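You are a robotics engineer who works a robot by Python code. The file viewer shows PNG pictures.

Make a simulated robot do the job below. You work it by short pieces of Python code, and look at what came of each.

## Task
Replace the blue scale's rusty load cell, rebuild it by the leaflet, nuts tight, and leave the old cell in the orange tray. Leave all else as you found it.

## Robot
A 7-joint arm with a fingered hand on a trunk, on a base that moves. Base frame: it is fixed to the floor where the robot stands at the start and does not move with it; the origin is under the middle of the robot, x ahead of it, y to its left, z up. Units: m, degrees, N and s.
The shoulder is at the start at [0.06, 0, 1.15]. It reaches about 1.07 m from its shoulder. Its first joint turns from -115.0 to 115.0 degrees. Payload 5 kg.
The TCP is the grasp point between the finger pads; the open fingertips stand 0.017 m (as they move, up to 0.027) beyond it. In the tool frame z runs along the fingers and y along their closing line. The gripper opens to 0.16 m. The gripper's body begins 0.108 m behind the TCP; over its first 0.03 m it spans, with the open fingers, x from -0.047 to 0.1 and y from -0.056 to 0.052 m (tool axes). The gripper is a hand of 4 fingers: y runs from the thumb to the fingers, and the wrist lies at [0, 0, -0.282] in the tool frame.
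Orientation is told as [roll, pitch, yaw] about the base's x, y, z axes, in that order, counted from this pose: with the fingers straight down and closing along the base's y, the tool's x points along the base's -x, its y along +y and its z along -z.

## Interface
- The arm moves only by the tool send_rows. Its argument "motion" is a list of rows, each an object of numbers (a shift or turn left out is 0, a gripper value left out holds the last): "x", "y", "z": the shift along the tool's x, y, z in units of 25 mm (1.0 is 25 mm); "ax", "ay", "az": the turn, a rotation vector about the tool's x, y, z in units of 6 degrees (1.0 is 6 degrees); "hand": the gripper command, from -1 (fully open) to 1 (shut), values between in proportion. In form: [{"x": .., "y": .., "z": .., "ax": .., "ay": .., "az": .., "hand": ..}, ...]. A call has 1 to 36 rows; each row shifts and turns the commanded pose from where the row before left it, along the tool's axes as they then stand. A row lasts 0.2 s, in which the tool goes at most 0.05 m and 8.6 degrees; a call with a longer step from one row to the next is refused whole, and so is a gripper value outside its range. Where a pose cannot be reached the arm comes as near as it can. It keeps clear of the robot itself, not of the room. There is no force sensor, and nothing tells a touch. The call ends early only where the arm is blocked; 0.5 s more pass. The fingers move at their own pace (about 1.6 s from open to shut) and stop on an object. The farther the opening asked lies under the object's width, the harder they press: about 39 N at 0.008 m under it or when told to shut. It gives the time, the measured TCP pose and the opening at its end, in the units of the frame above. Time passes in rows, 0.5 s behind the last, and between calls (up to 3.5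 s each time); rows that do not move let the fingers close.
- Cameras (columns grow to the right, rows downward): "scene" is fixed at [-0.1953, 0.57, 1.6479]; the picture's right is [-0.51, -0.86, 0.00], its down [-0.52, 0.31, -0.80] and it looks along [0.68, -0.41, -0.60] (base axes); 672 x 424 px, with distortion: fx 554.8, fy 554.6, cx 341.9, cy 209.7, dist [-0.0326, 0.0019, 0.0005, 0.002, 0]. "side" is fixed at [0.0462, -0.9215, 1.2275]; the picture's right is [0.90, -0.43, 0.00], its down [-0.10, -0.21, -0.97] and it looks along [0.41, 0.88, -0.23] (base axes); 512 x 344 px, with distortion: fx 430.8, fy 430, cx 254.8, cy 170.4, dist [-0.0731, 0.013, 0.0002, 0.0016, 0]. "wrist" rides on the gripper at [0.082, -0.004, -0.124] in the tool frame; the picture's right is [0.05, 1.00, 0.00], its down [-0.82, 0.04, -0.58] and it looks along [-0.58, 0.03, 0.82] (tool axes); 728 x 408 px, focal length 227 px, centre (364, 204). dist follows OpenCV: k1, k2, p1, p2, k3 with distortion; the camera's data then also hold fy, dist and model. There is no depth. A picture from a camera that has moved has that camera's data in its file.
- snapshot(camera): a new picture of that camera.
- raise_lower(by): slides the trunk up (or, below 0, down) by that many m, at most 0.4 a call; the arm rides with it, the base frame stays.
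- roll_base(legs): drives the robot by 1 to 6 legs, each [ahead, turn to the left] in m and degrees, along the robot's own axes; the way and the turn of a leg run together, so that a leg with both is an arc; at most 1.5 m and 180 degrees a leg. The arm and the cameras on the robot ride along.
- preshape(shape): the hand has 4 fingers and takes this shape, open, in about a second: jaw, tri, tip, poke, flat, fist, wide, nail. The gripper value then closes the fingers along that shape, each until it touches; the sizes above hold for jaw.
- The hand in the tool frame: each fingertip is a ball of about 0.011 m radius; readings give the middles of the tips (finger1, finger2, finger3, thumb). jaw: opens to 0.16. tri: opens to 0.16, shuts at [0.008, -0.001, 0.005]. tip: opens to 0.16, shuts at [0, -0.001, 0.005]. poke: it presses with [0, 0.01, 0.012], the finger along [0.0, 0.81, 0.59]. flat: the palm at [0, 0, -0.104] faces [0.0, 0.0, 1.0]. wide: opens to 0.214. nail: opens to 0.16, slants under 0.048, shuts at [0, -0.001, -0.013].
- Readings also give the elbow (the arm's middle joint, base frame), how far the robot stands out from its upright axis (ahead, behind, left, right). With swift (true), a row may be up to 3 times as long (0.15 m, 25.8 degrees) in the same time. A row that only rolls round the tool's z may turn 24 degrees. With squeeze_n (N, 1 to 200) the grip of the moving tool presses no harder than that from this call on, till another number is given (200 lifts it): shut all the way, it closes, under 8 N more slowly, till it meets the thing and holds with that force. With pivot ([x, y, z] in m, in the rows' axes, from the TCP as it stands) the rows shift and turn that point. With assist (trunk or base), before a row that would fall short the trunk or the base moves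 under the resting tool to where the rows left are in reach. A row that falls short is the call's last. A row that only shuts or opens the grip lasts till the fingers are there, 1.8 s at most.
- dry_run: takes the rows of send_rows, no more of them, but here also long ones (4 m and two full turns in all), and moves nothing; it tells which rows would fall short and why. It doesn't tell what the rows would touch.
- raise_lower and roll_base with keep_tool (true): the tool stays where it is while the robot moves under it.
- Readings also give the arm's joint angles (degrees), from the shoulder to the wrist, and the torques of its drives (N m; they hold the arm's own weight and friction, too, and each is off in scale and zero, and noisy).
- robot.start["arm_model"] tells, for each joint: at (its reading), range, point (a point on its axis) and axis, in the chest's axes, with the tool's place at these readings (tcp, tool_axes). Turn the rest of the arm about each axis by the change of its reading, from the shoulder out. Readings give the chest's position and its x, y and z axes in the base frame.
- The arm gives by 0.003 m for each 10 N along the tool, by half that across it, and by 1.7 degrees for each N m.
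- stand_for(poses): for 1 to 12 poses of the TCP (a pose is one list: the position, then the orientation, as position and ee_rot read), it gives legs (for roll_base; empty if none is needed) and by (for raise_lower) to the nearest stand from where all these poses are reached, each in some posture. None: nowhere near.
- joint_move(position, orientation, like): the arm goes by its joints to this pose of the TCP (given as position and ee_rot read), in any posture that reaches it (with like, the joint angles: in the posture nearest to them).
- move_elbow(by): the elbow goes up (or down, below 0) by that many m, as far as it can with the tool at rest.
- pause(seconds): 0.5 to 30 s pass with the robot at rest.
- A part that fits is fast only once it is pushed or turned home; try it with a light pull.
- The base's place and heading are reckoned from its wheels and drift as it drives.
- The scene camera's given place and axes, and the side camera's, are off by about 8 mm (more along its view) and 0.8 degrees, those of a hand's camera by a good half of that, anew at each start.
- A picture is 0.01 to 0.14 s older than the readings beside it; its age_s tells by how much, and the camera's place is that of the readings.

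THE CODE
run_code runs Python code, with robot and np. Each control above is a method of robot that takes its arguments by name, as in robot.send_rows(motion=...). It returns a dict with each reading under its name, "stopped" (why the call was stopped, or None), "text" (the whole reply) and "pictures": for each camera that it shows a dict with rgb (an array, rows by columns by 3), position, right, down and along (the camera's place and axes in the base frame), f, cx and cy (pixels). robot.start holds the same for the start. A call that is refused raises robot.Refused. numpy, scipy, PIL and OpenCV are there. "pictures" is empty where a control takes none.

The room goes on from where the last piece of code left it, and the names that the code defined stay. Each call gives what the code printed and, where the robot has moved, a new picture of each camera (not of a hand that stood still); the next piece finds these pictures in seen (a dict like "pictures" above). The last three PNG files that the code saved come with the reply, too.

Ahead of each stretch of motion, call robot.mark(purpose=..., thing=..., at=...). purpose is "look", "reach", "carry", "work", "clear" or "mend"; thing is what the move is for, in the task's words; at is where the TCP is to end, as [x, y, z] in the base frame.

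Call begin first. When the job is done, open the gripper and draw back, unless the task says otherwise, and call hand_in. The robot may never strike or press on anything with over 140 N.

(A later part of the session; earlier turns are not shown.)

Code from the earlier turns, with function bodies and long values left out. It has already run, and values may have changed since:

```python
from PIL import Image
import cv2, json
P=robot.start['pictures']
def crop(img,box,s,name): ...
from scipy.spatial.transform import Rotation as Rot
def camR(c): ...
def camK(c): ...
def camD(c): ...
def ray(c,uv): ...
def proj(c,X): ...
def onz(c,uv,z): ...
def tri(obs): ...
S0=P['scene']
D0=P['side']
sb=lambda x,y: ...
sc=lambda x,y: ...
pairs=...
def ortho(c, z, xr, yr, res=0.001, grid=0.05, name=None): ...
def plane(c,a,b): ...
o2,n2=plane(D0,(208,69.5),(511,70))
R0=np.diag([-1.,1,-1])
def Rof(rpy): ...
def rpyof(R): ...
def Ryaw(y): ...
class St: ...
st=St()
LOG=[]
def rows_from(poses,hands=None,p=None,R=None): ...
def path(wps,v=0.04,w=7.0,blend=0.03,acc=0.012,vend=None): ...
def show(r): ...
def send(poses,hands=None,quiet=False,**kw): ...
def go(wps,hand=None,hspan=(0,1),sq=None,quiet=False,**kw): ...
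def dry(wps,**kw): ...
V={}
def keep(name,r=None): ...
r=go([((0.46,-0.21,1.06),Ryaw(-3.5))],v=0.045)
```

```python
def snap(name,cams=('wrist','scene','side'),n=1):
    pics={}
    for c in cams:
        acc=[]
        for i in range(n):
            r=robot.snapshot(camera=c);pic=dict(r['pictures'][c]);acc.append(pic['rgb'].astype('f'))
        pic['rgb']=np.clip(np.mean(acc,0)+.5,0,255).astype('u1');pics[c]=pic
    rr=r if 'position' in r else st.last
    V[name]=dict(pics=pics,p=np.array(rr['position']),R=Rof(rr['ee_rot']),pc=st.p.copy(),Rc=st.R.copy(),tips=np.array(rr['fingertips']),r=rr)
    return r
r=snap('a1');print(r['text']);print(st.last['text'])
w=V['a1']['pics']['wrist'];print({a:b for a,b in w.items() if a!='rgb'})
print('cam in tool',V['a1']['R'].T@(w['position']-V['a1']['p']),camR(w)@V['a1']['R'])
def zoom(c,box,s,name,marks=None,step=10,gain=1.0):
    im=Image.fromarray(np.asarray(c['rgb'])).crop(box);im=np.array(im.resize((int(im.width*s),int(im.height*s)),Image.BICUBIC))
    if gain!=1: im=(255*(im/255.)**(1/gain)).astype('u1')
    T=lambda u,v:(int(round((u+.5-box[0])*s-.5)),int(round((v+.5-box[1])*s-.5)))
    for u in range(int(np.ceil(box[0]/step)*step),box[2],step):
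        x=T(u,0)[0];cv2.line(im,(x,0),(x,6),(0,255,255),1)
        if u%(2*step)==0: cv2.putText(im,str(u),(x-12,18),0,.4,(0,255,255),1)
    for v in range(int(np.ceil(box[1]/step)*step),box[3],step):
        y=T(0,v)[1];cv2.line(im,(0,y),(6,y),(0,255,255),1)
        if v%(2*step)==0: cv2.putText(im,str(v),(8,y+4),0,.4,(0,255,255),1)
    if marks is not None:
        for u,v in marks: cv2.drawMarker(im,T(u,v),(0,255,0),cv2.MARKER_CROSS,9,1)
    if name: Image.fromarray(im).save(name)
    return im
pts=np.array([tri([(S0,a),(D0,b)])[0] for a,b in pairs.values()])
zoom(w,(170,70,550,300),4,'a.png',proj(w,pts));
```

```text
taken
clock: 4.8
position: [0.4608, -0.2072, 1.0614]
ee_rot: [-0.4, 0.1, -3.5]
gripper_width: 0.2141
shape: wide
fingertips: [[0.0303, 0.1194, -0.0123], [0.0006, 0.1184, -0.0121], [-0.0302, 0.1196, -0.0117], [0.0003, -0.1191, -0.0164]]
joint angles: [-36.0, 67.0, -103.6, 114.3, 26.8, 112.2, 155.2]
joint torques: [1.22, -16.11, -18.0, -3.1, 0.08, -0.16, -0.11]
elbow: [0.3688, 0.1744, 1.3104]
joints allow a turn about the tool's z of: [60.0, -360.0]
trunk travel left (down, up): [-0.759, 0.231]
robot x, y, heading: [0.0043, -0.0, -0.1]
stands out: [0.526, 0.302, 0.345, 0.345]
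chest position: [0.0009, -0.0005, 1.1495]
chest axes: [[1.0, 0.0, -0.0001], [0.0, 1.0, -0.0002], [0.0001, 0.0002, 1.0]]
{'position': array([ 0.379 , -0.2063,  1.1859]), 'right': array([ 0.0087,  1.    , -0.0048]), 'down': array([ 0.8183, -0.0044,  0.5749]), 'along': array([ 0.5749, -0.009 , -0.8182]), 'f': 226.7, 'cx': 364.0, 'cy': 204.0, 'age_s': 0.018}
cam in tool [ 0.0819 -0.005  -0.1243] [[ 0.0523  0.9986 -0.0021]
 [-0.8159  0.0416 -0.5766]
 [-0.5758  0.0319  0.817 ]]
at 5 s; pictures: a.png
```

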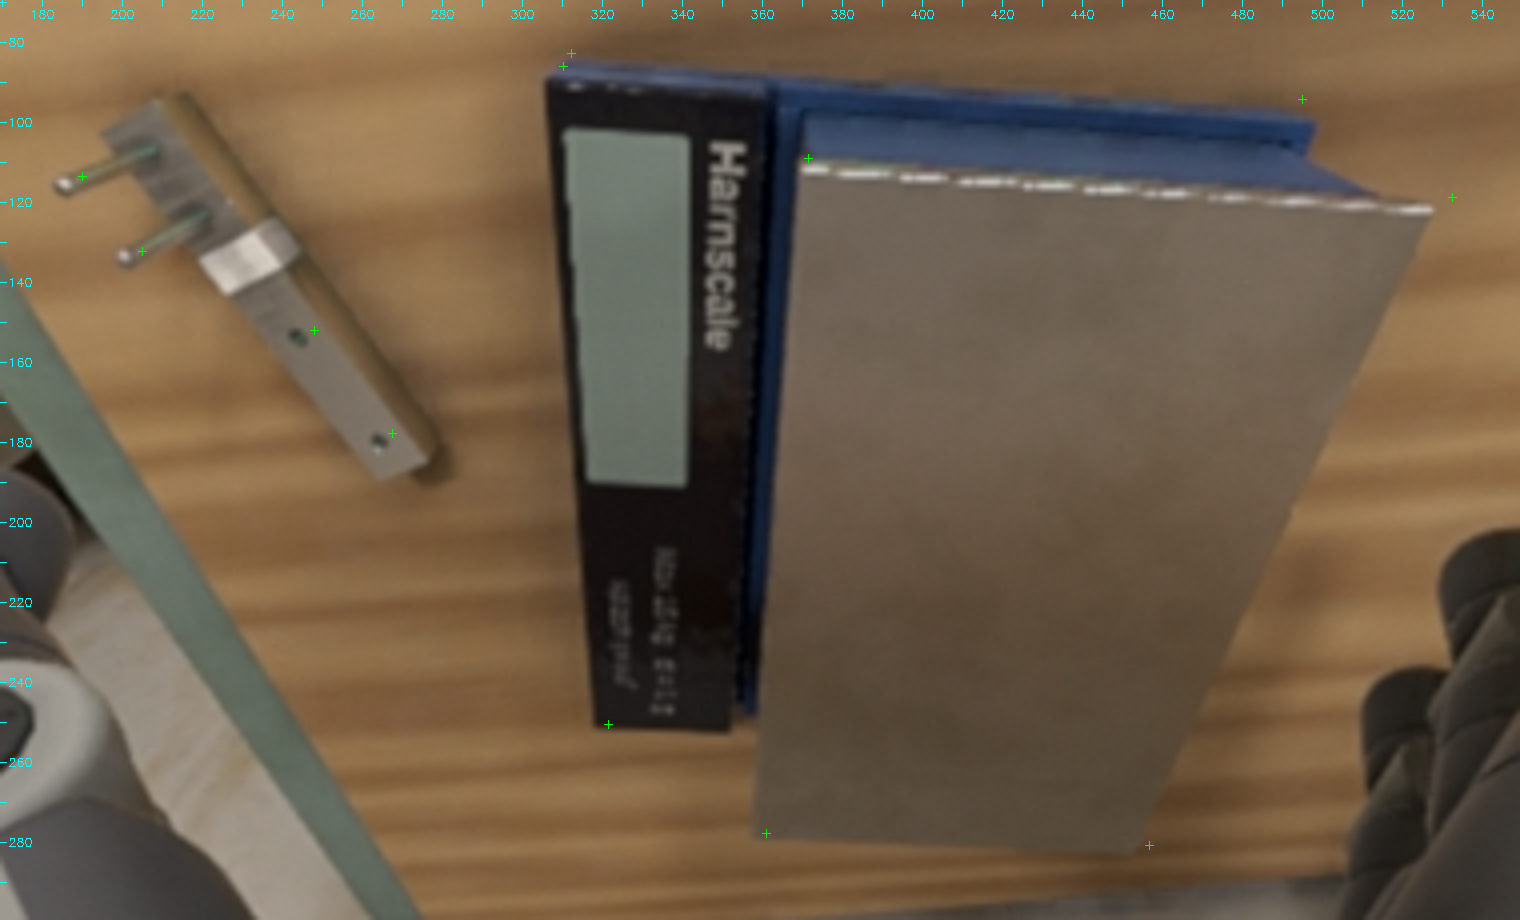

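```python
r=go([((0.577,-0.128,0.975),Ryaw(-3.5))],v=0.04)
snap('a2');print(st.last['text'])
w=V['a2']['pics']['wrist']
print('cam in tool',V['a2']['R'].T@(w['position']-V['a2']['p']),camR(w)@V['a2']['R'])
zoom(w,(0,0,728,408),2.2,'a.png',proj(w,pts),step=20);
```

```text
t 6.9 pos [0.5784, -0.126, 0.9757] rot [-0.3, 0.1, -3.5] w 0.2141 stopped None
  err mm [1.4 2.  0.7] q [-38.0, 88.8, -103.5, 103.6, 39.2, 128.8, 160.9] tq [0.94, -20.07, -20.18, 0.02, 0.11, -0.14, -0.12]
clock: 6.9
position: [0.5784, -0.126, 0.9757]
ee_rot: [-0.3, 0.1, -3.5]
gripper_width: 0.2141
shape: wide
fingertips: [[0.0303, 0.1194, -0.0123], [0.0006, 0.1184, -0.0121], [-0.0302, 0.1196, -0.0117], [0.0003, -0.1191, -0.0164]]
joint angles: [-38.0, 88.8, -103.5, 103.6, 39.2, 128.8, 160.9]
joint torques: [0.94, -20.07, -20.18, 0.02, 0.11, -0.14, -0.12]
elbow: [0.388, 0.2093, 1.1678]
joints allow a turn about the tool's z of: [30.0, -360.0]
trunk travel left (down, up): [-0.759, 0.231]
robot x, y, heading: [0.0043, -0.0, -0.1]
stands out: [0.642, 0.302, 0.345, 0.345]
chest position: [-0.0006, -0.0003, 1.1501]
chest axes: [[1.0, 0.0, -0.0001], [0.0, 1.0, -0.0001], [0.0001, 0.0001, 1.0]]
cam in tool [ 0.0805 -0.0062 -0.1237] [[ 0.0521  0.9986 -0.0019]
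 [-0.8152  0.0414 -0.5777]
 [-0.5768  0.0317  0.8162]]
at 7 s; pictures: scene, wrist, side, a.png
```

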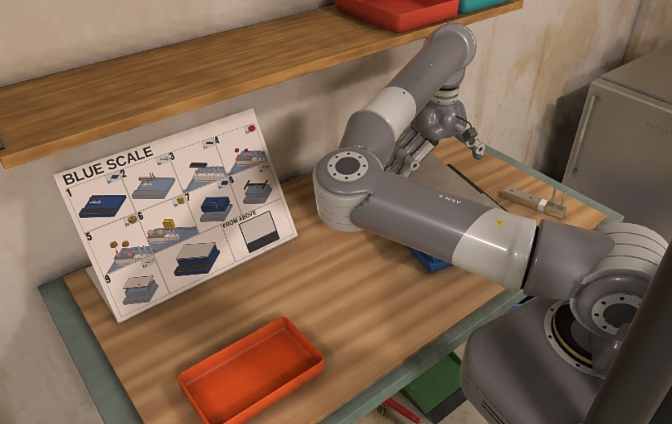

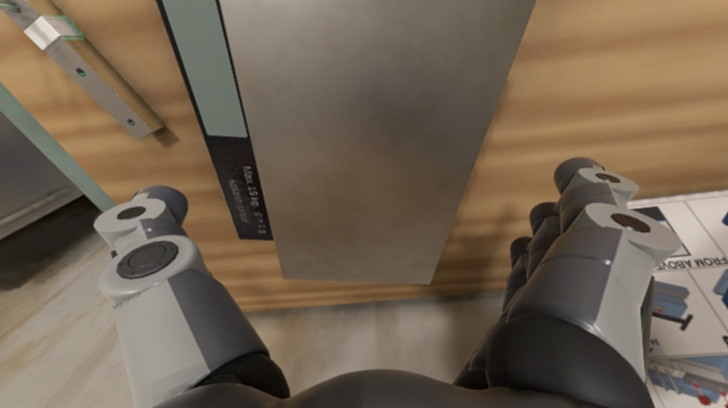

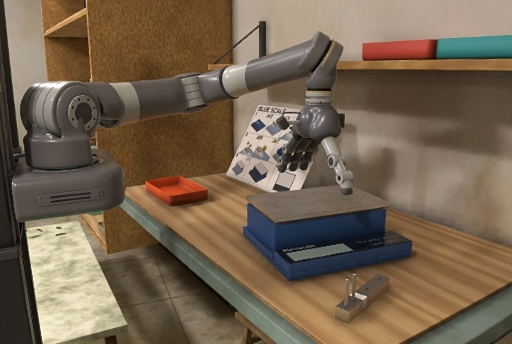

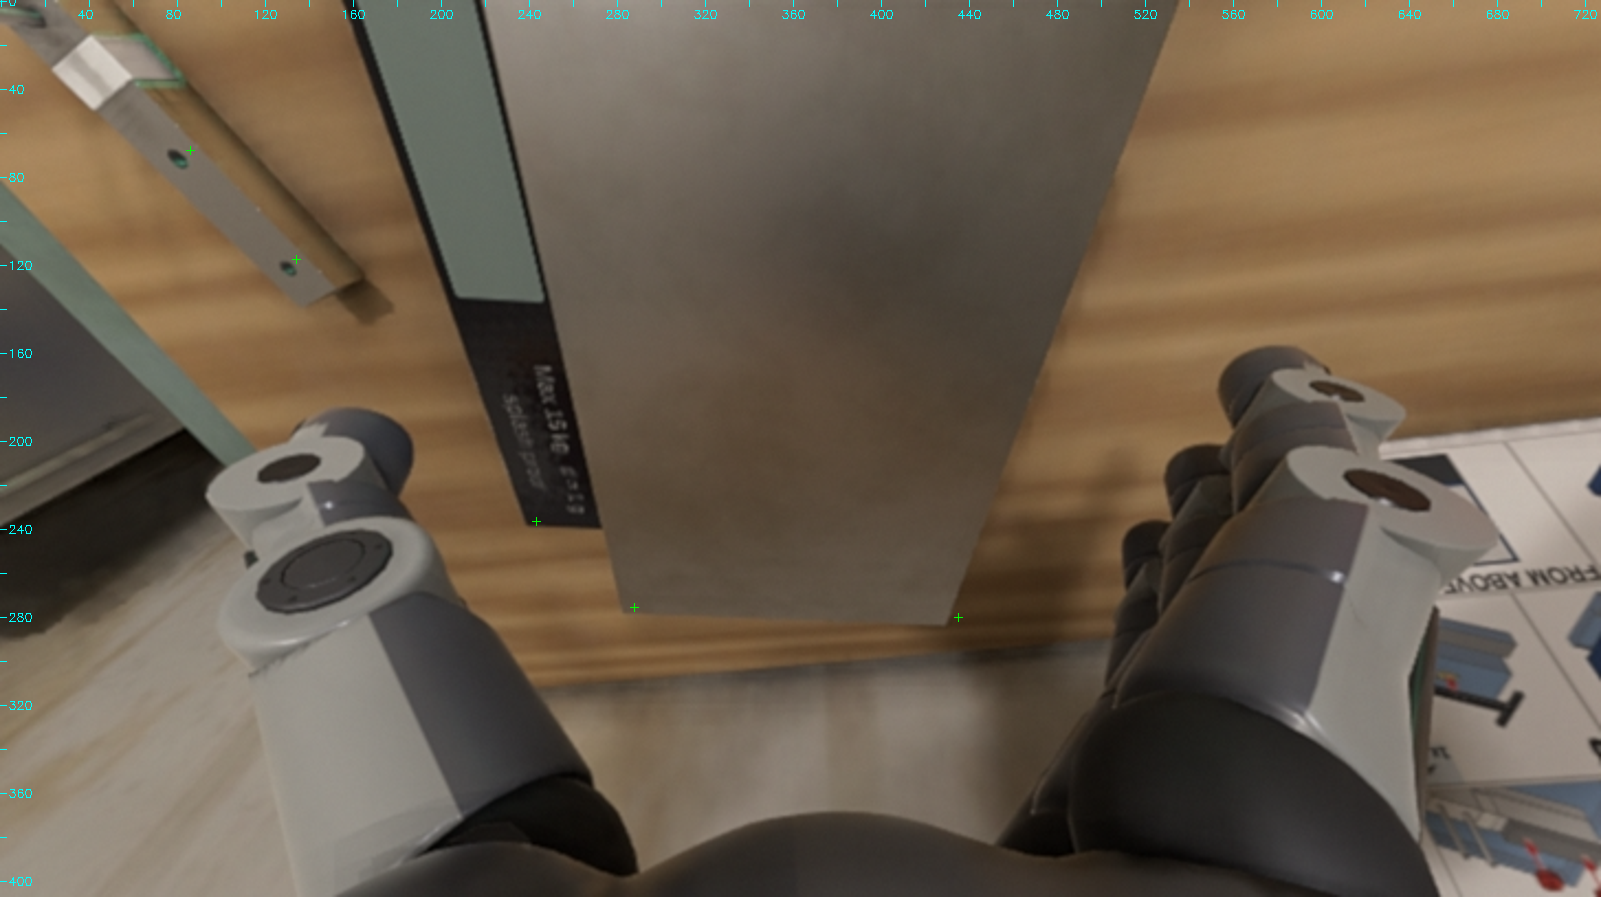

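```python
V['s0']=dict(pics=P,p=np.array(robot.start['position']),R=Rof(robot.start['ee_rot']),pc=np.array(robot.start['position']),Rc=Rof([0,0,0]),tips=np.array(robot.start['fingertips']),r=robot.start)
def sheet(items,name,h=9,s=12,cols=7,gain=1.0):
    tiles=[]
    for lab,c,uv in items:
        u,v=uv;n=2*h*s
        M=np.array([[1/s,0,u-(n/2)/s],[0,1/s,v-(n/2)/s]])
        t=cv2.warpAffine(np.ascontiguousarray(c['rgb']),M,(n,n),flags=cv2.INTER_CUBIC|cv2.WARP_INVERSE_MAP)
        if gain!=1: t=(255*(t/255.)**(1/gain)).astype('u1')
        cv2.drawMarker(t,(n//2,n//2),(0,255,0),cv2.MARKER_CROSS,13,1);cv2.putText(t,lab,(2,12),0,.4,(0,255,255),1);cv2.rectangle(t,(0,0),(n-1,n-1),(0,0,0));tiles.append(t)
    while len(tiles)%cols: tiles.append(np.zeros_like(tiles[0]))
    Image.fromarray(np.vstack([np.hstack(tiles[i:i+cols]) for i in range(0,len(tiles),cols)])).save(name)
OBS={}
def ob(pt,view,cam,uv): OBS[(pt,view,cam)]=np.array(uv,float)
for k,(a,b) in pairs.items():
    if 'bot' in k: continue
    ob(k,'s0','scene',a);ob(k,'s0','side',b)
za=lambda x,y:(170+x/4-.5,70+y/4-.5)
for k,xy in {'pan -x-y':(801,170),'pan -x+y':(1435,211),'pan+x-y':(753,838),'pan+x+y':(1138,856),'base top -x-y':(546,79),'base top+x-y':(594,729),'pinA':(63,186),'pinB':(126,258),'holeA':(298,338),'holeB':(379,443),'dispA':(587,484),'dispB':(687,488)}.items(): ob(k,'a1','wrist',za(*xy))
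zb=lambda x,y:(x/2.2-.5,y/2.2-.5)
for k,xy in {'pan+x-y':(623,613),'pan+x+y':(948,626),'base top+x-y':(527,526),'holeA':(178,159),'holeB':(288,269),'dispA':(456,297),'dispB':(545,303)}.items(): ob(k,'a2','wrist',zb(*xy))
ob('dispA','s0','side',sc(668,804));ob('dispB','s0','side',sc(615,767))
ob('holeA','s0','wrist',(300+291/3.5-.5,200+289/3.5-.5));ob('holeB','s0','wrist',(300+311/3.5-.5,200+327/3.5-.5))
ob('base top+x-y','s0','wrist',(300+377/3.5-.5,200+446/3.5-.5));ob('dispA','s0','wrist',(300+427/3.5-.5,200+360/3.5-.5));ob('dispB','s0','wrist',(300+476/3.5-.5,200+361/3.5-.5))
keys=sorted(OBS);sheet([(f'{i} {k[0]} {k[1]} {k[2][:2]}',V[k[1]]['pics'][k[2]],OBS[k]) for i,k in enumerate(keys)],'a.png',cols=8,h=8,gain=1.3)
```

```text
at 7 s; pictures: a.png
```

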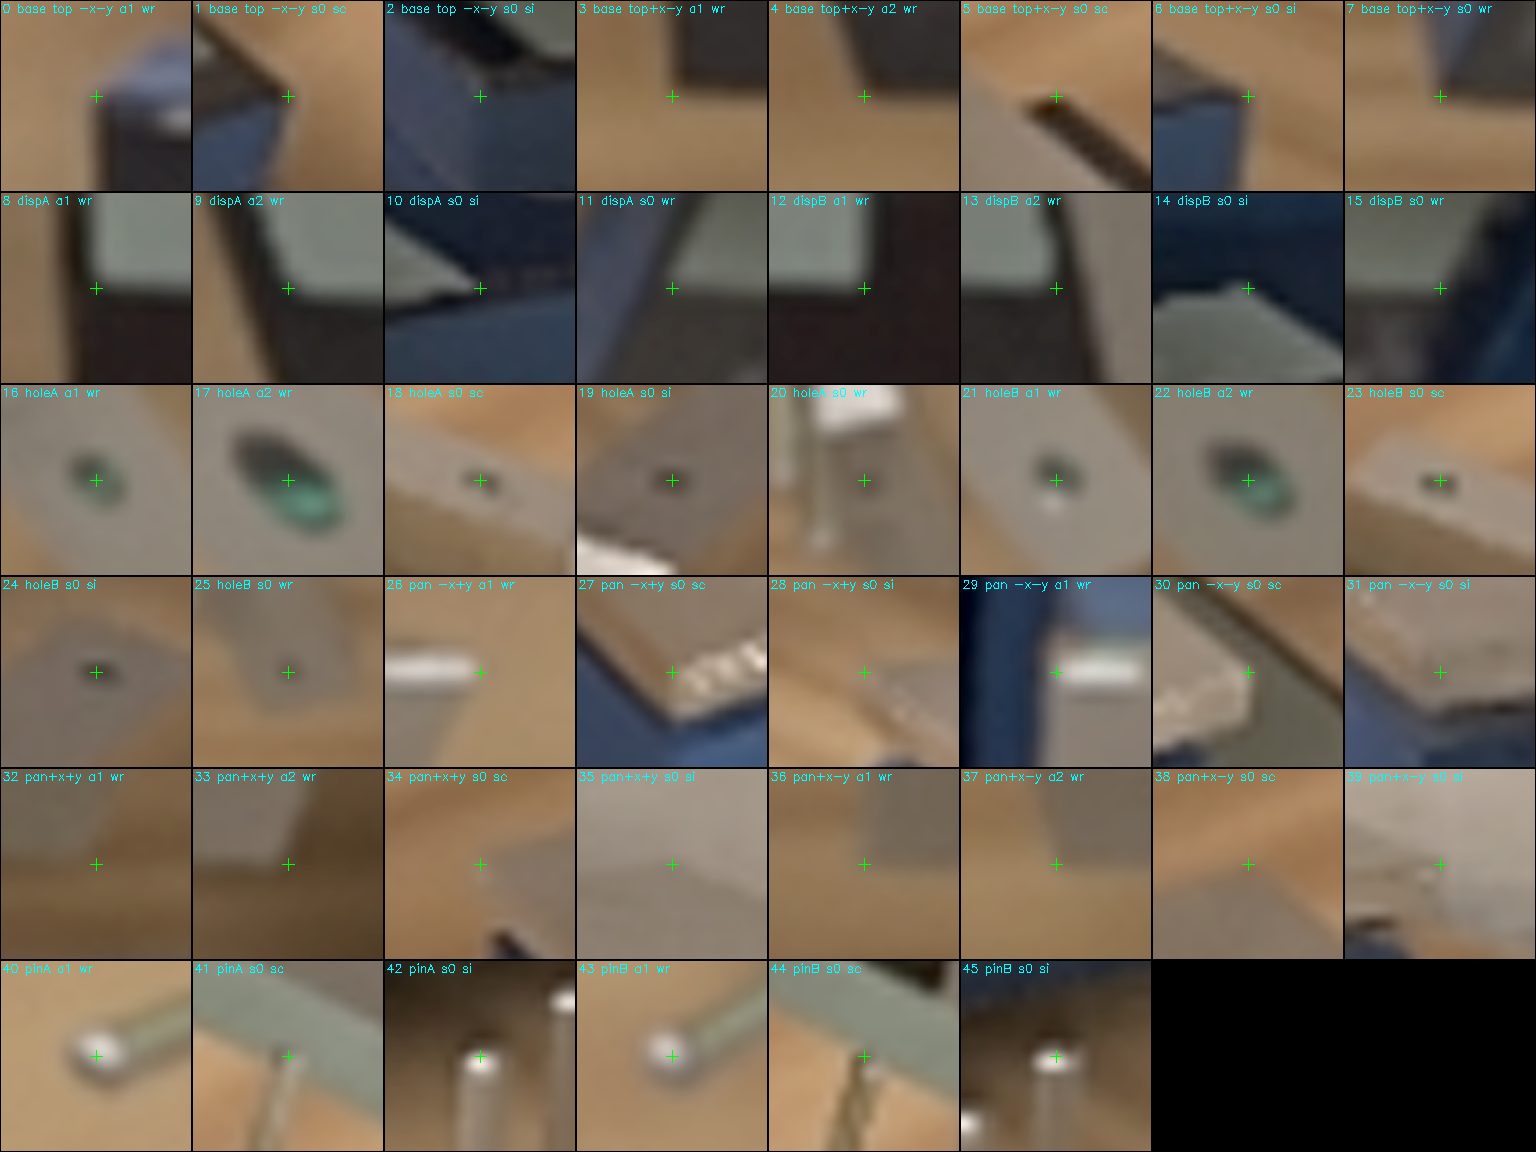

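```python
adj={0:(-3,-2),3:(2,-2),4:(0,-3),7:(0,5),9:(-7,8),8:(-4,3),12:(3,4),13:(2,2),21:(2,-5),24:(3,0),32:(-11,-2),33:(-6,5),36:(0,5),37:(0,5),38:(-3,5),35:(0,6),34:(0,4),28:(0,-3),41:(0,4),42:(0,6),45:(0,6),44:(0,5),43:(0,-2),40:(3,-1),10:(4,3),14:(-2,-2),11:(-3,5),15:(2,6)}
for i,d in adj.items(): OBS[keys[i]]=OBS[keys[i]]+np.array(d)/12
from scipy.optimize import least_squares
# nominal mount from all views
def mount_of(v): w=v['pics']['wrist'];return v['R'].T@(w['position']-v['p']),camR(w)@v['R']
MP=np.array([0.0815,-0.0043,-0.1238]);MR=mount_of(V['s0'])[1]
CAL=dict(wrist=np.zeros(6),scene=np.zeros(6),side=np.zeros(6));VN={}
def tool_of(view,vn=None):
    v=V[view];w=v['pics']['wrist'];R=camR(w).T@MR;p=w['position']-R@MP
    p=(p+v['p'])/2
    vn=VN.get(view,np.zeros(6)) if vn is None else vn
    return p+vn[:3],Rot.from_rotvec(vn[3:]).as_matrix()@R
def cam(view,name,cal=None,vn=None):
    c=dict(V[view]['pics'][name]);k=CAL[name] if cal is None else cal
    if name=='wrist':
        p,R=tool_of(view,vn);c['position']=p+R@(MP+k[:3]);Rc=Rot.from_rotvec(k[3:]).as_matrix()@MR@R.T
    else:
        c['position']=c['position']+k[:3];Rc=Rot.from_rotvec(k[3:]).as_matrix()@camR(c)
    c['right'],c['down'],c['along']=Rc;return c
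PT={};TOOLOBS=[];EXTRA=[]
def BA(verbose=True):
    names=sorted({k[0] for k in OBS});views=sorted({k[1] for k in OBS if k[2]=='wrist'})
    for n in names:
        if n not in PT: PT[n]=tri([(cam(k[1],k[2]),uv) for k,uv in OBS.items() if k[0]==n])[0]
    x0=np.r_[CAL['wrist'],CAL['scene'],CAL['side'],np.concatenate([VN.get(v,np.zeros(6)) for v in views]),np.concatenate([PT[n] for n in names])]
    grp={}
    for k in OBS: grp.setdefault((k[1],k[2]),[]).append(k)
    def un(x):
        cal=dict(wrist=x[:6],scene=x[6:12],side=x[12:18]);vn={v:x[18+6*i:24+6*i] for i,v in enumerate(views)};o=18+6*len(views)
        return cal,vn,{n:x[o+3*i:o+3*i+3] for i,n in enumerate(names)}
    def res(x,det=False):
        cal,vn,pt=un(x);R=[];D={}
        for (v,cn),ks in grp.items():
            c=cam(v,cn,cal[cn],vn.get(v));e=proj(c,[pt[k[0]] for k in ks])-np.array([OBS[k] for k in ks]);R.append(e.ravel()/.35)
            if det: D.update(dict(zip(ks,e)))
        if det: return D
        R+= [cal['wrist']/([.003]*3+[.006]*3),cal['scene']/([.008]*3+[.012]*3),cal['side']/([.008]*3+[.012]*3)]+[vn[v]/([.0005]*3+[.0012]*3) for v in views]
        for f in EXTRA: R.append(np.atleast_1d(f(cal,vn,pt)))
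        return np.concatenate(R)
    s=least_squares(res,x0,loss='soft_l1',f_scale=2,x_scale=.001);cal,vn,pt=un(s.x);CAL.update(cal);VN.update(vn);PT.update(pt)
    sd=np.sqrt(np.diag(np.linalg.pinv(s.jac.T@s.jac)));scal,svn,spt=un(sd)
    if verbose:
        for k in cal: print(k,cal[k][:3]*1000,np.degrees(cal[k][3:]),'sd',scal[k][:3]*1000,np.degrees(scal[k][3:]))
        for n in names: print(n,pt[n],spt[n]*1000)
        D=res(s.x,True);print('rms',np.sqrt(np.mean(np.square(list(D.values())))),[(k,e.round(1)) for k,e in D.items() if np.abs(e).max()>.9])
EXTRA.append(lambda cal,vn,pt:np.r_[pt['holeA'][2]-pt['holeB'][2],pt['pinA'][2]-pt['pinB'][2],pt['pan -x-y'][2]-pt['pan+x-y'][2],pt['pan -x+y'][2]-pt['pan+x+y'][2],pt['pan -x+y'][2]-pt['pan -x-y'][2],pt['base top -x-y'][2]-pt['base top+x-y'][2]]/.0007)
BA()
def tips_overlay(view,name,cn='wrist',box=None,s=2.2,r=.011,gain=1.3):
    c=cam(view,cn);p,R=tool_of(view);box=box or (0,0,c['rgb'].shape[1],c['rgb'].shape[0]);im=zoom(c,box,s,None,step=20,gain=gain)
    for t in V[view]['tips']:
        X=p+R@t;d=X-c['position'];L=np.linalg.norm(d);d/=L;a=np.cross(d,[.3,.2,1]);a/=np.linalg.norm(a);b=np.cross(d,a)
        th=np.linspace(0,6.283,40);uv=proj(c,X+r*(np.outer(np.cos(th),a)+np.outer(np.sin(th),b)))
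        cv2.polylines(im,[np.round(((uv+.5-box[:2])*s-.5)*16).astype('i4')],True,(0,255,0),1,cv2.LINE_AA,4)
    if name: Image.fromarray(im).save(name)
    return im
tips_overlay('a2','a.png',box=(100,130,640,300),s=3);tips_overlay('a2','b.png','side',box=(260,110,400,220),s=8);tips_overlay('a2','c.png','scene',box=(380,100,500,190),s=8);
```

```text
wrist [-0.4695  0.8693  0.5829] [ 0.1873 -0.1165  0.0348] sd [2.7146 2.8206 2.7361] [0.1468 0.165  0.1603]
scene [0.6493 1.0167 2.6015] [-0.0177 -0.0359  0.0042] sd [4.474  5.3358 4.7024] [0.1773 0.2055 0.1787]
side [ -3.1149 -11.9398   1.276 ] [-0.2808 -0.2048 -0.2307] sd [3.8578 4.2654 4.4745] [0.2291 0.1919 0.1877]
base top -x-y [ 0.4249 -0.2794  0.87  ] [2.8072 3.0952 3.0585]
base top+x-y [ 0.7181 -0.3004  0.8701] [3.0548 3.1972 3.1043]
dispA [ 0.5729 -0.2855  0.8721] [2.8514 3.1311 3.0478]
dispB [ 0.5753 -0.2443  0.8724] [2.8575 3.092  3.0577]
holeA [ 0.5183 -0.3947  0.8514] [2.8514 3.2317 3.0349]
holeB [ 0.5646 -0.3748  0.8516] [2.8624 3.2148 3.0476]
pan -x+y [ 0.4492 -0.031   0.9364] [2.8372 3.0139 3.045 ]
pan -x-y [ 0.4377 -0.2009  0.9357] [2.7812 2.9844 3.0174]
pan+x+y [ 0.7281 -0.0501  0.9367] [3.2714 2.9748 3.1022]
pan+x-y [ 0.7182 -0.2201  0.9359] [3.0938 3.0674 3.0235]
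pinA [ 0.4491 -0.4232  0.8994] [2.8199 3.2312 3.0145]
pinB [ 0.4715 -0.4141  0.8992] [2.8249 3.2185 3.0167]
rms 0.23968064926596855 [(('pan -x-y', 's0', 'side'), array([-0.5, -1.1]))]
at 7 s; pictures: a.png, b.png, c.png
```

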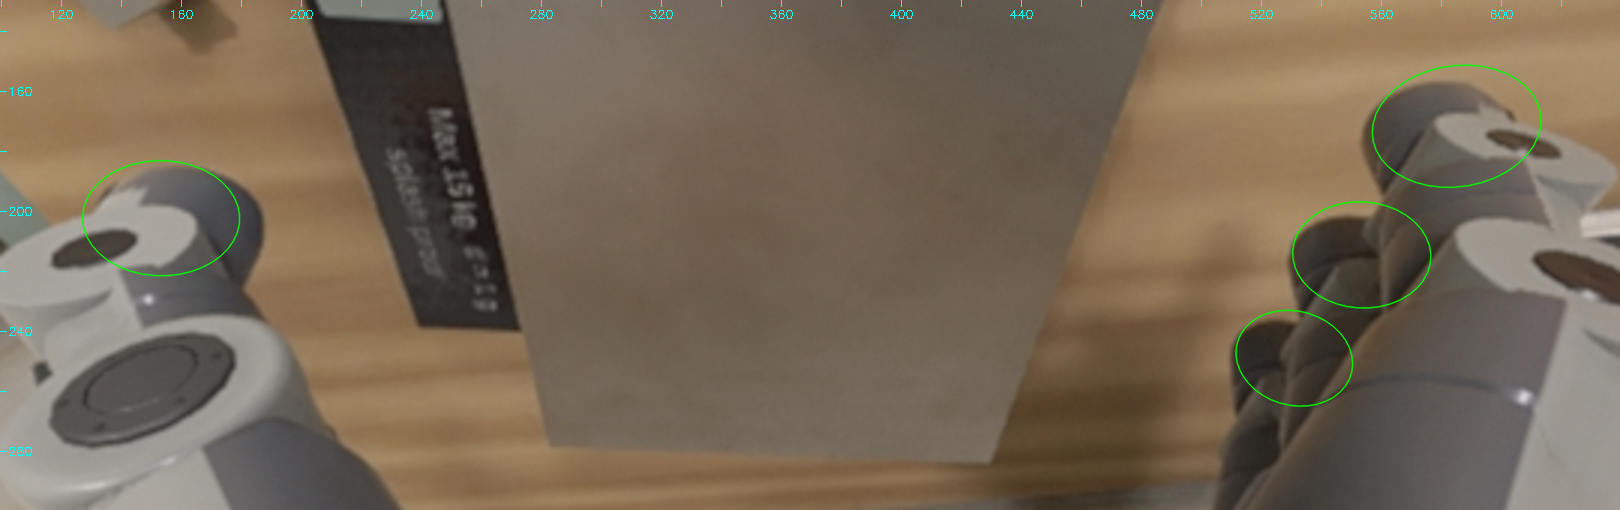

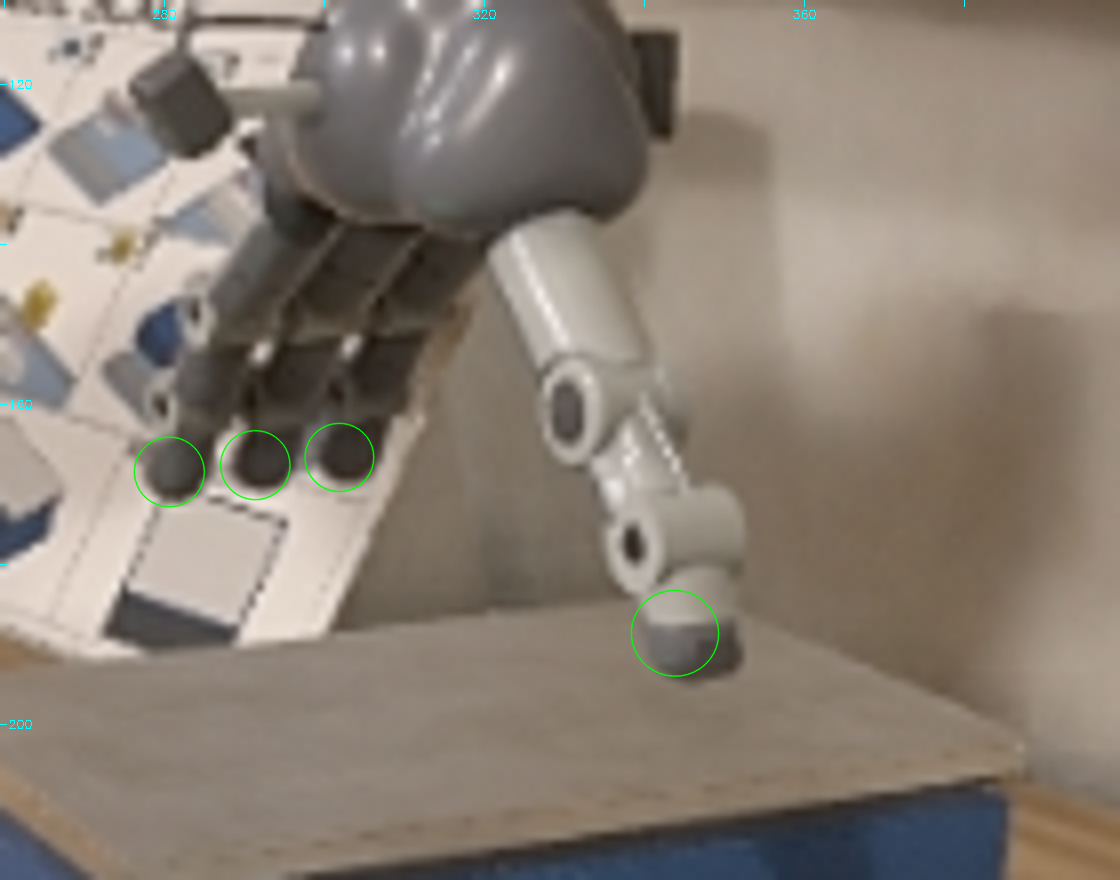

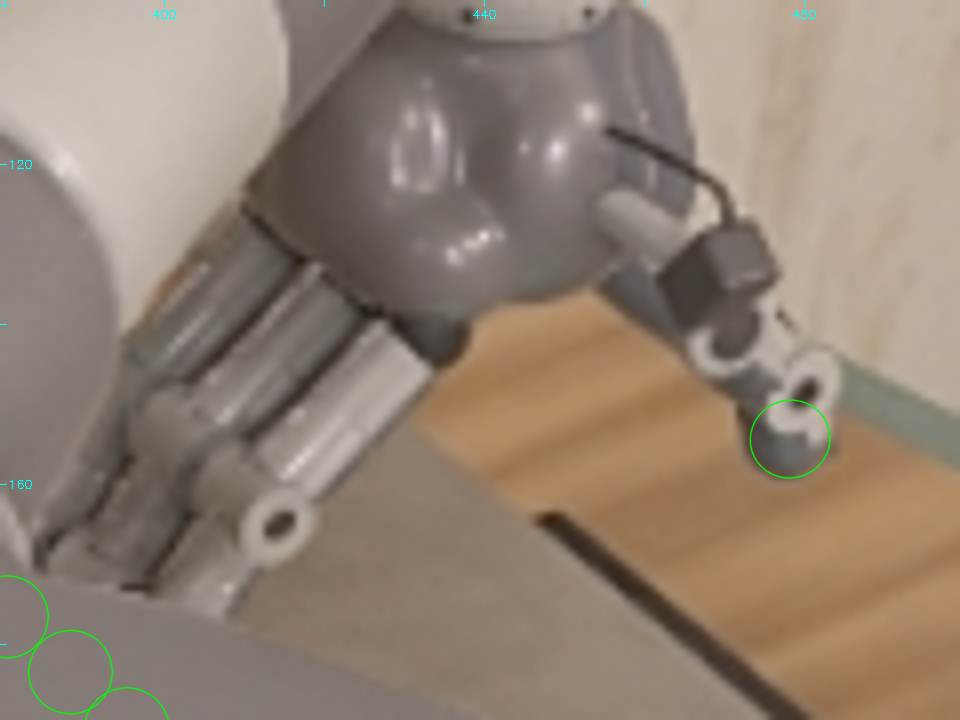

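```python
st.p=st.p+np.array([0.0012,0.002,0.0008])
YS=-3.9
hw=lambda w:1-w/0.107
hj=lambda w:1-w/0.08
r=go([((0.5815,-0.1247,0.9345),Ryaw(YS))],hand=hw(0.188),v=0.02);print(r['fingertips'])
snap('a3');tips_overlay('a3','b.png','side',box=(240,130,420,260),s=8);
```

```text
t 8.1 pos [0.5809, -0.1263, 0.9339] rot [-0.1, 0.1, -3.9] w 0.1938 stopped None
  err mm [-0.6 -1.6 -0.6] q [-38.1, 93.9, -101.7, 104.4, 44.9, 128.1, 162.3] tq [0.57, -19.59, -20.03, 0.66, 0.07, -0.2, -0.08]
[[0.0307, 0.1041, -0.0025], [-0.0003, 0.1039, -0.0034], [-0.0306, 0.1038, -0.0038], [-0.0001, -0.1031, -0.0028]]
at 8 s; pictures: scene, wrist, side, b.png
```

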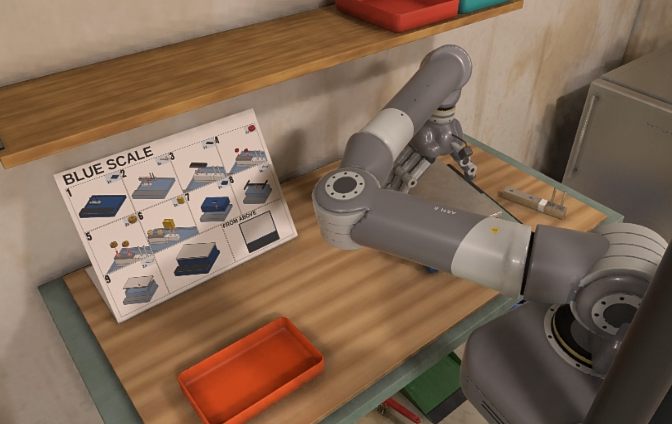

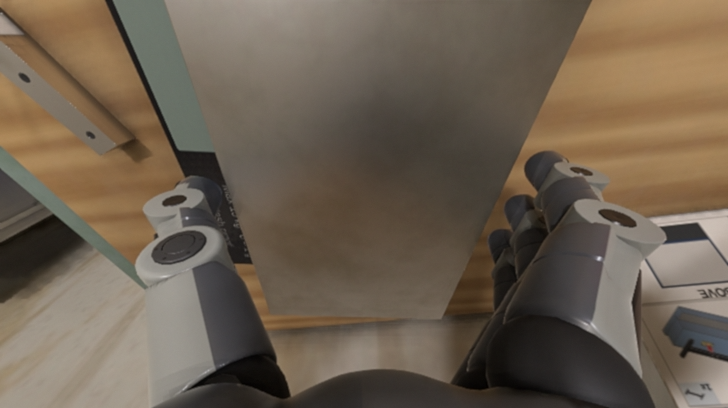

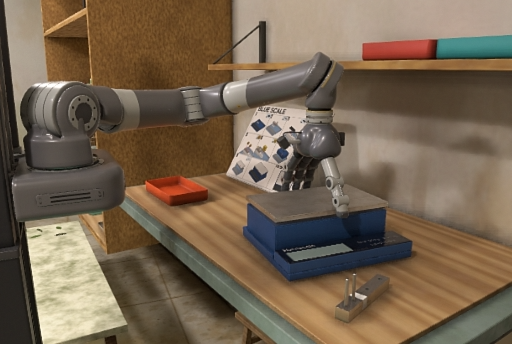

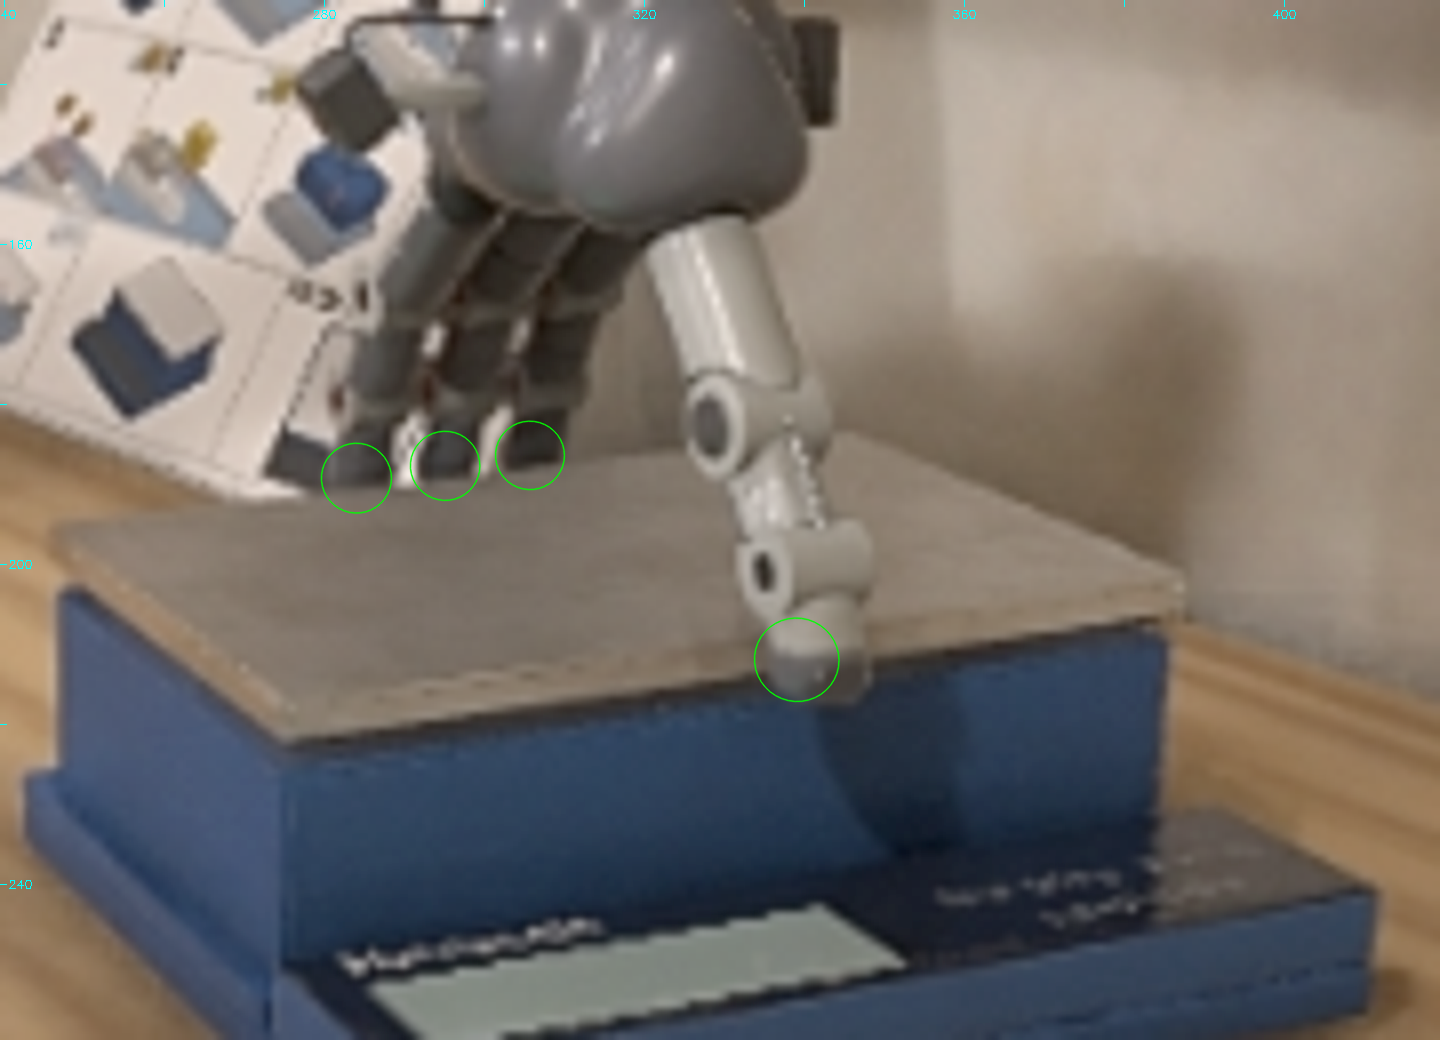

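```python
def grip(h,sq=None,quiet=False):
    r=robot.send_rows(motion=[dict(hand=float(h))],**({} if sq is None else dict(squeeze_n=sq)));st.hand=h;st.last=r;LOG.append(r)
    if not quiet: show(r);print('  tips',r['fingertips'])
    return r
grip(hw(0.150),sq=30);snap('pan_grip')
GP={'pan':(st.p.copy(),st.R.copy())}
```

```text
t 9.4 pos [0.5804, -0.1266, 0.9352] rot [-0.3, 0.1, -3.9] w 0.169 stopped None
  err mm [-1.1 -1.9  0.7] q [-38.1, 93.9, -101.9, 104.5, 44.9, 128.1, 162.3] tq [0.19, -18.4, -18.87, 0.33, 0.05, 0.06, 0.01]
  tips [[0.0306, 0.0939, 0.0041], [-0.0003, 0.094, 0.004], [-0.0299, 0.0937, 0.0045], [-0.0001, -0.0954, 0.0016]]
at 9 s; pictures: scene, wrist, side
```

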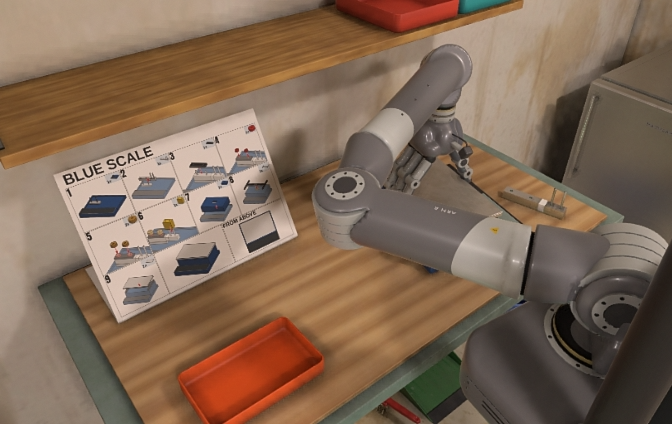

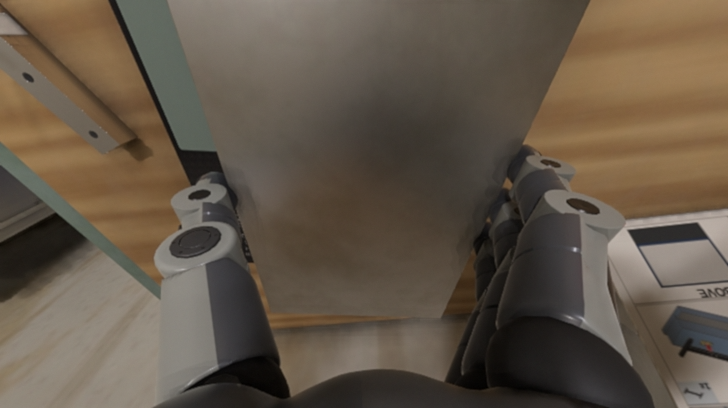

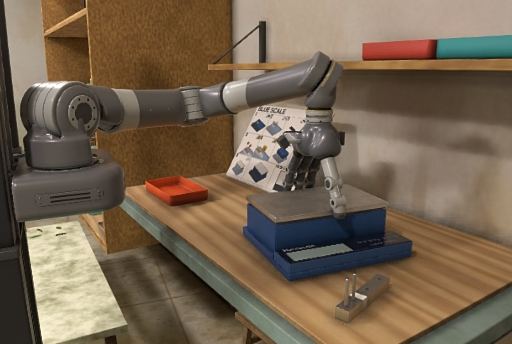

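```python
robot.mark(purpose='carry',thing='scale pan',at=[0.52,0.17,0.845])
up=lambda d:np.array([0,0,d])
r=go([(st.p+up(.015),st.R,0.005),(st.p+up(.07),st.R,0.02)]);print(r['fingertips'])
snap('pan_up');zoom(V['pan_up']['pics']['side'],(230,110,430,290),7,'a.png',gain=1.3);
```

```text
t 11.4 pos [0.5808, -0.1249, 1.0039] rot [-0.2, 0.1, -4.0] w 0.1483 stopped None
  err mm [-0.7 -0.2 -0.6] q [-37.9, 85.4, -104.5, 101.9, 35.5, 129.5, 161.7] tq [0.67, -20.3, -20.65, -1.42, -0.09, 0.07, -0.05]
[[0.0304, 0.085, 0.007], [0.0005, 0.0851, 0.0073], [-0.0303, 0.0862, 0.0061], [-0.0008, -0.0872, 0.0044]]
at 11 s; pictures: scene, wrist, side, a.png
```

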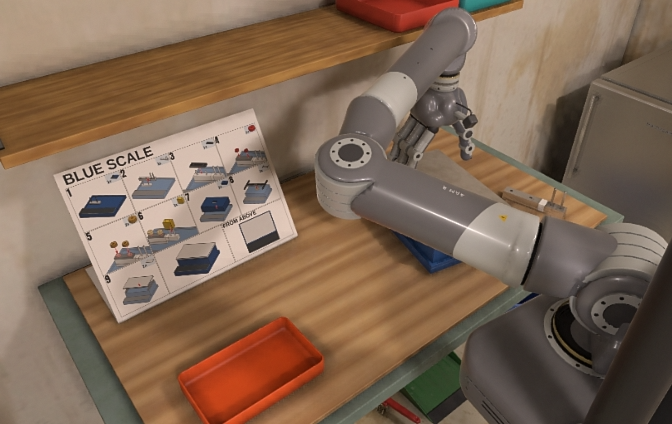

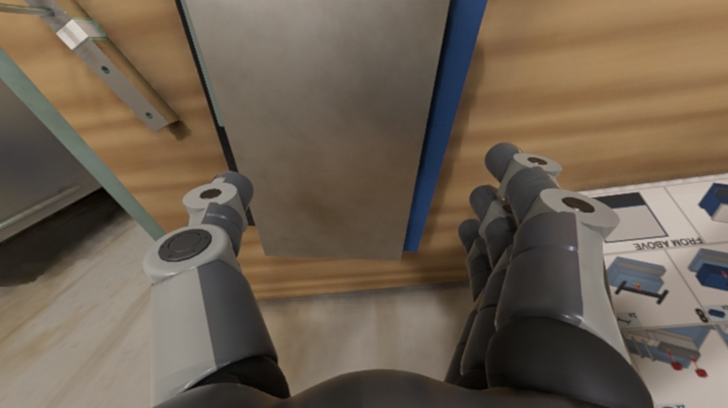

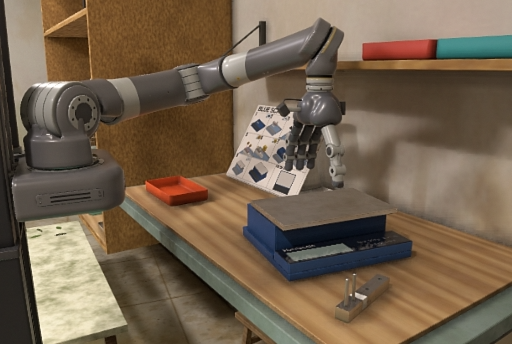

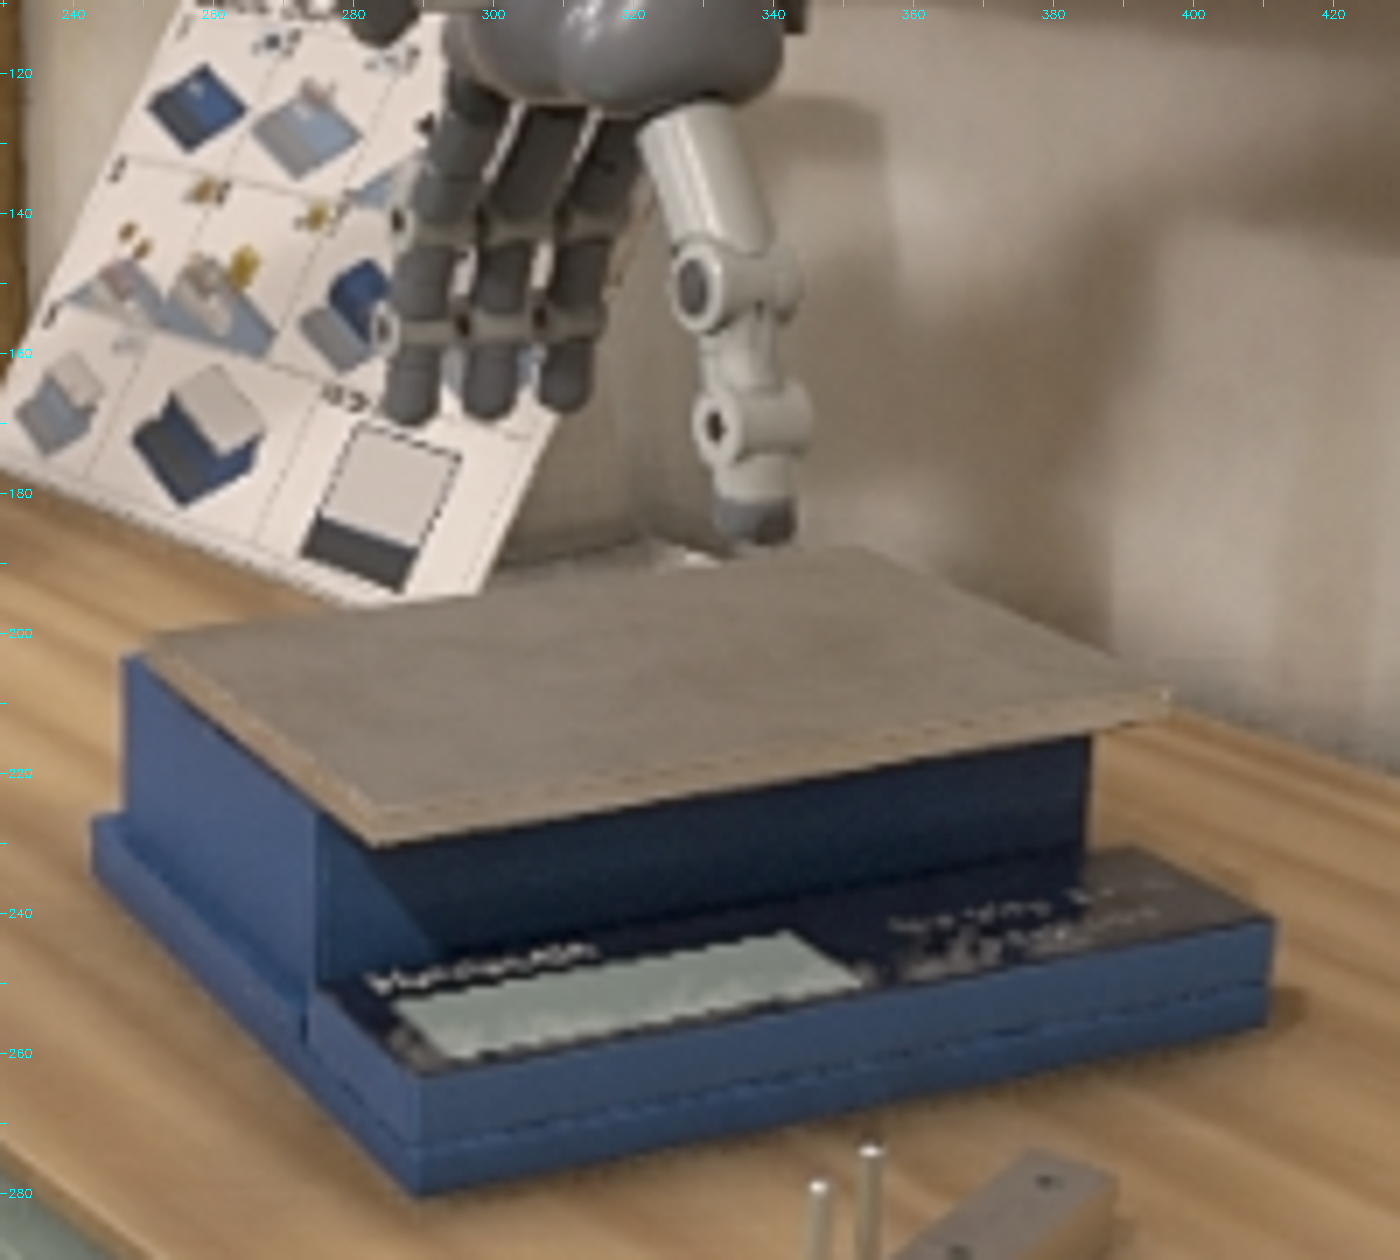

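```python
zoom(V['pan_up']['pics']['wrist'],(150,0,520,290),4,'a.png',gain=1.3)
zoom(V['pan_up']['pics']['scene'],(380,130,540,280),8,'b.png',gain=1.3)
tips_overlay('pan_grip','c.png','side',box=(240,130,420,260),s=8);
```

```text
at 11 s; pictures: a.png, b.png, c.png
```

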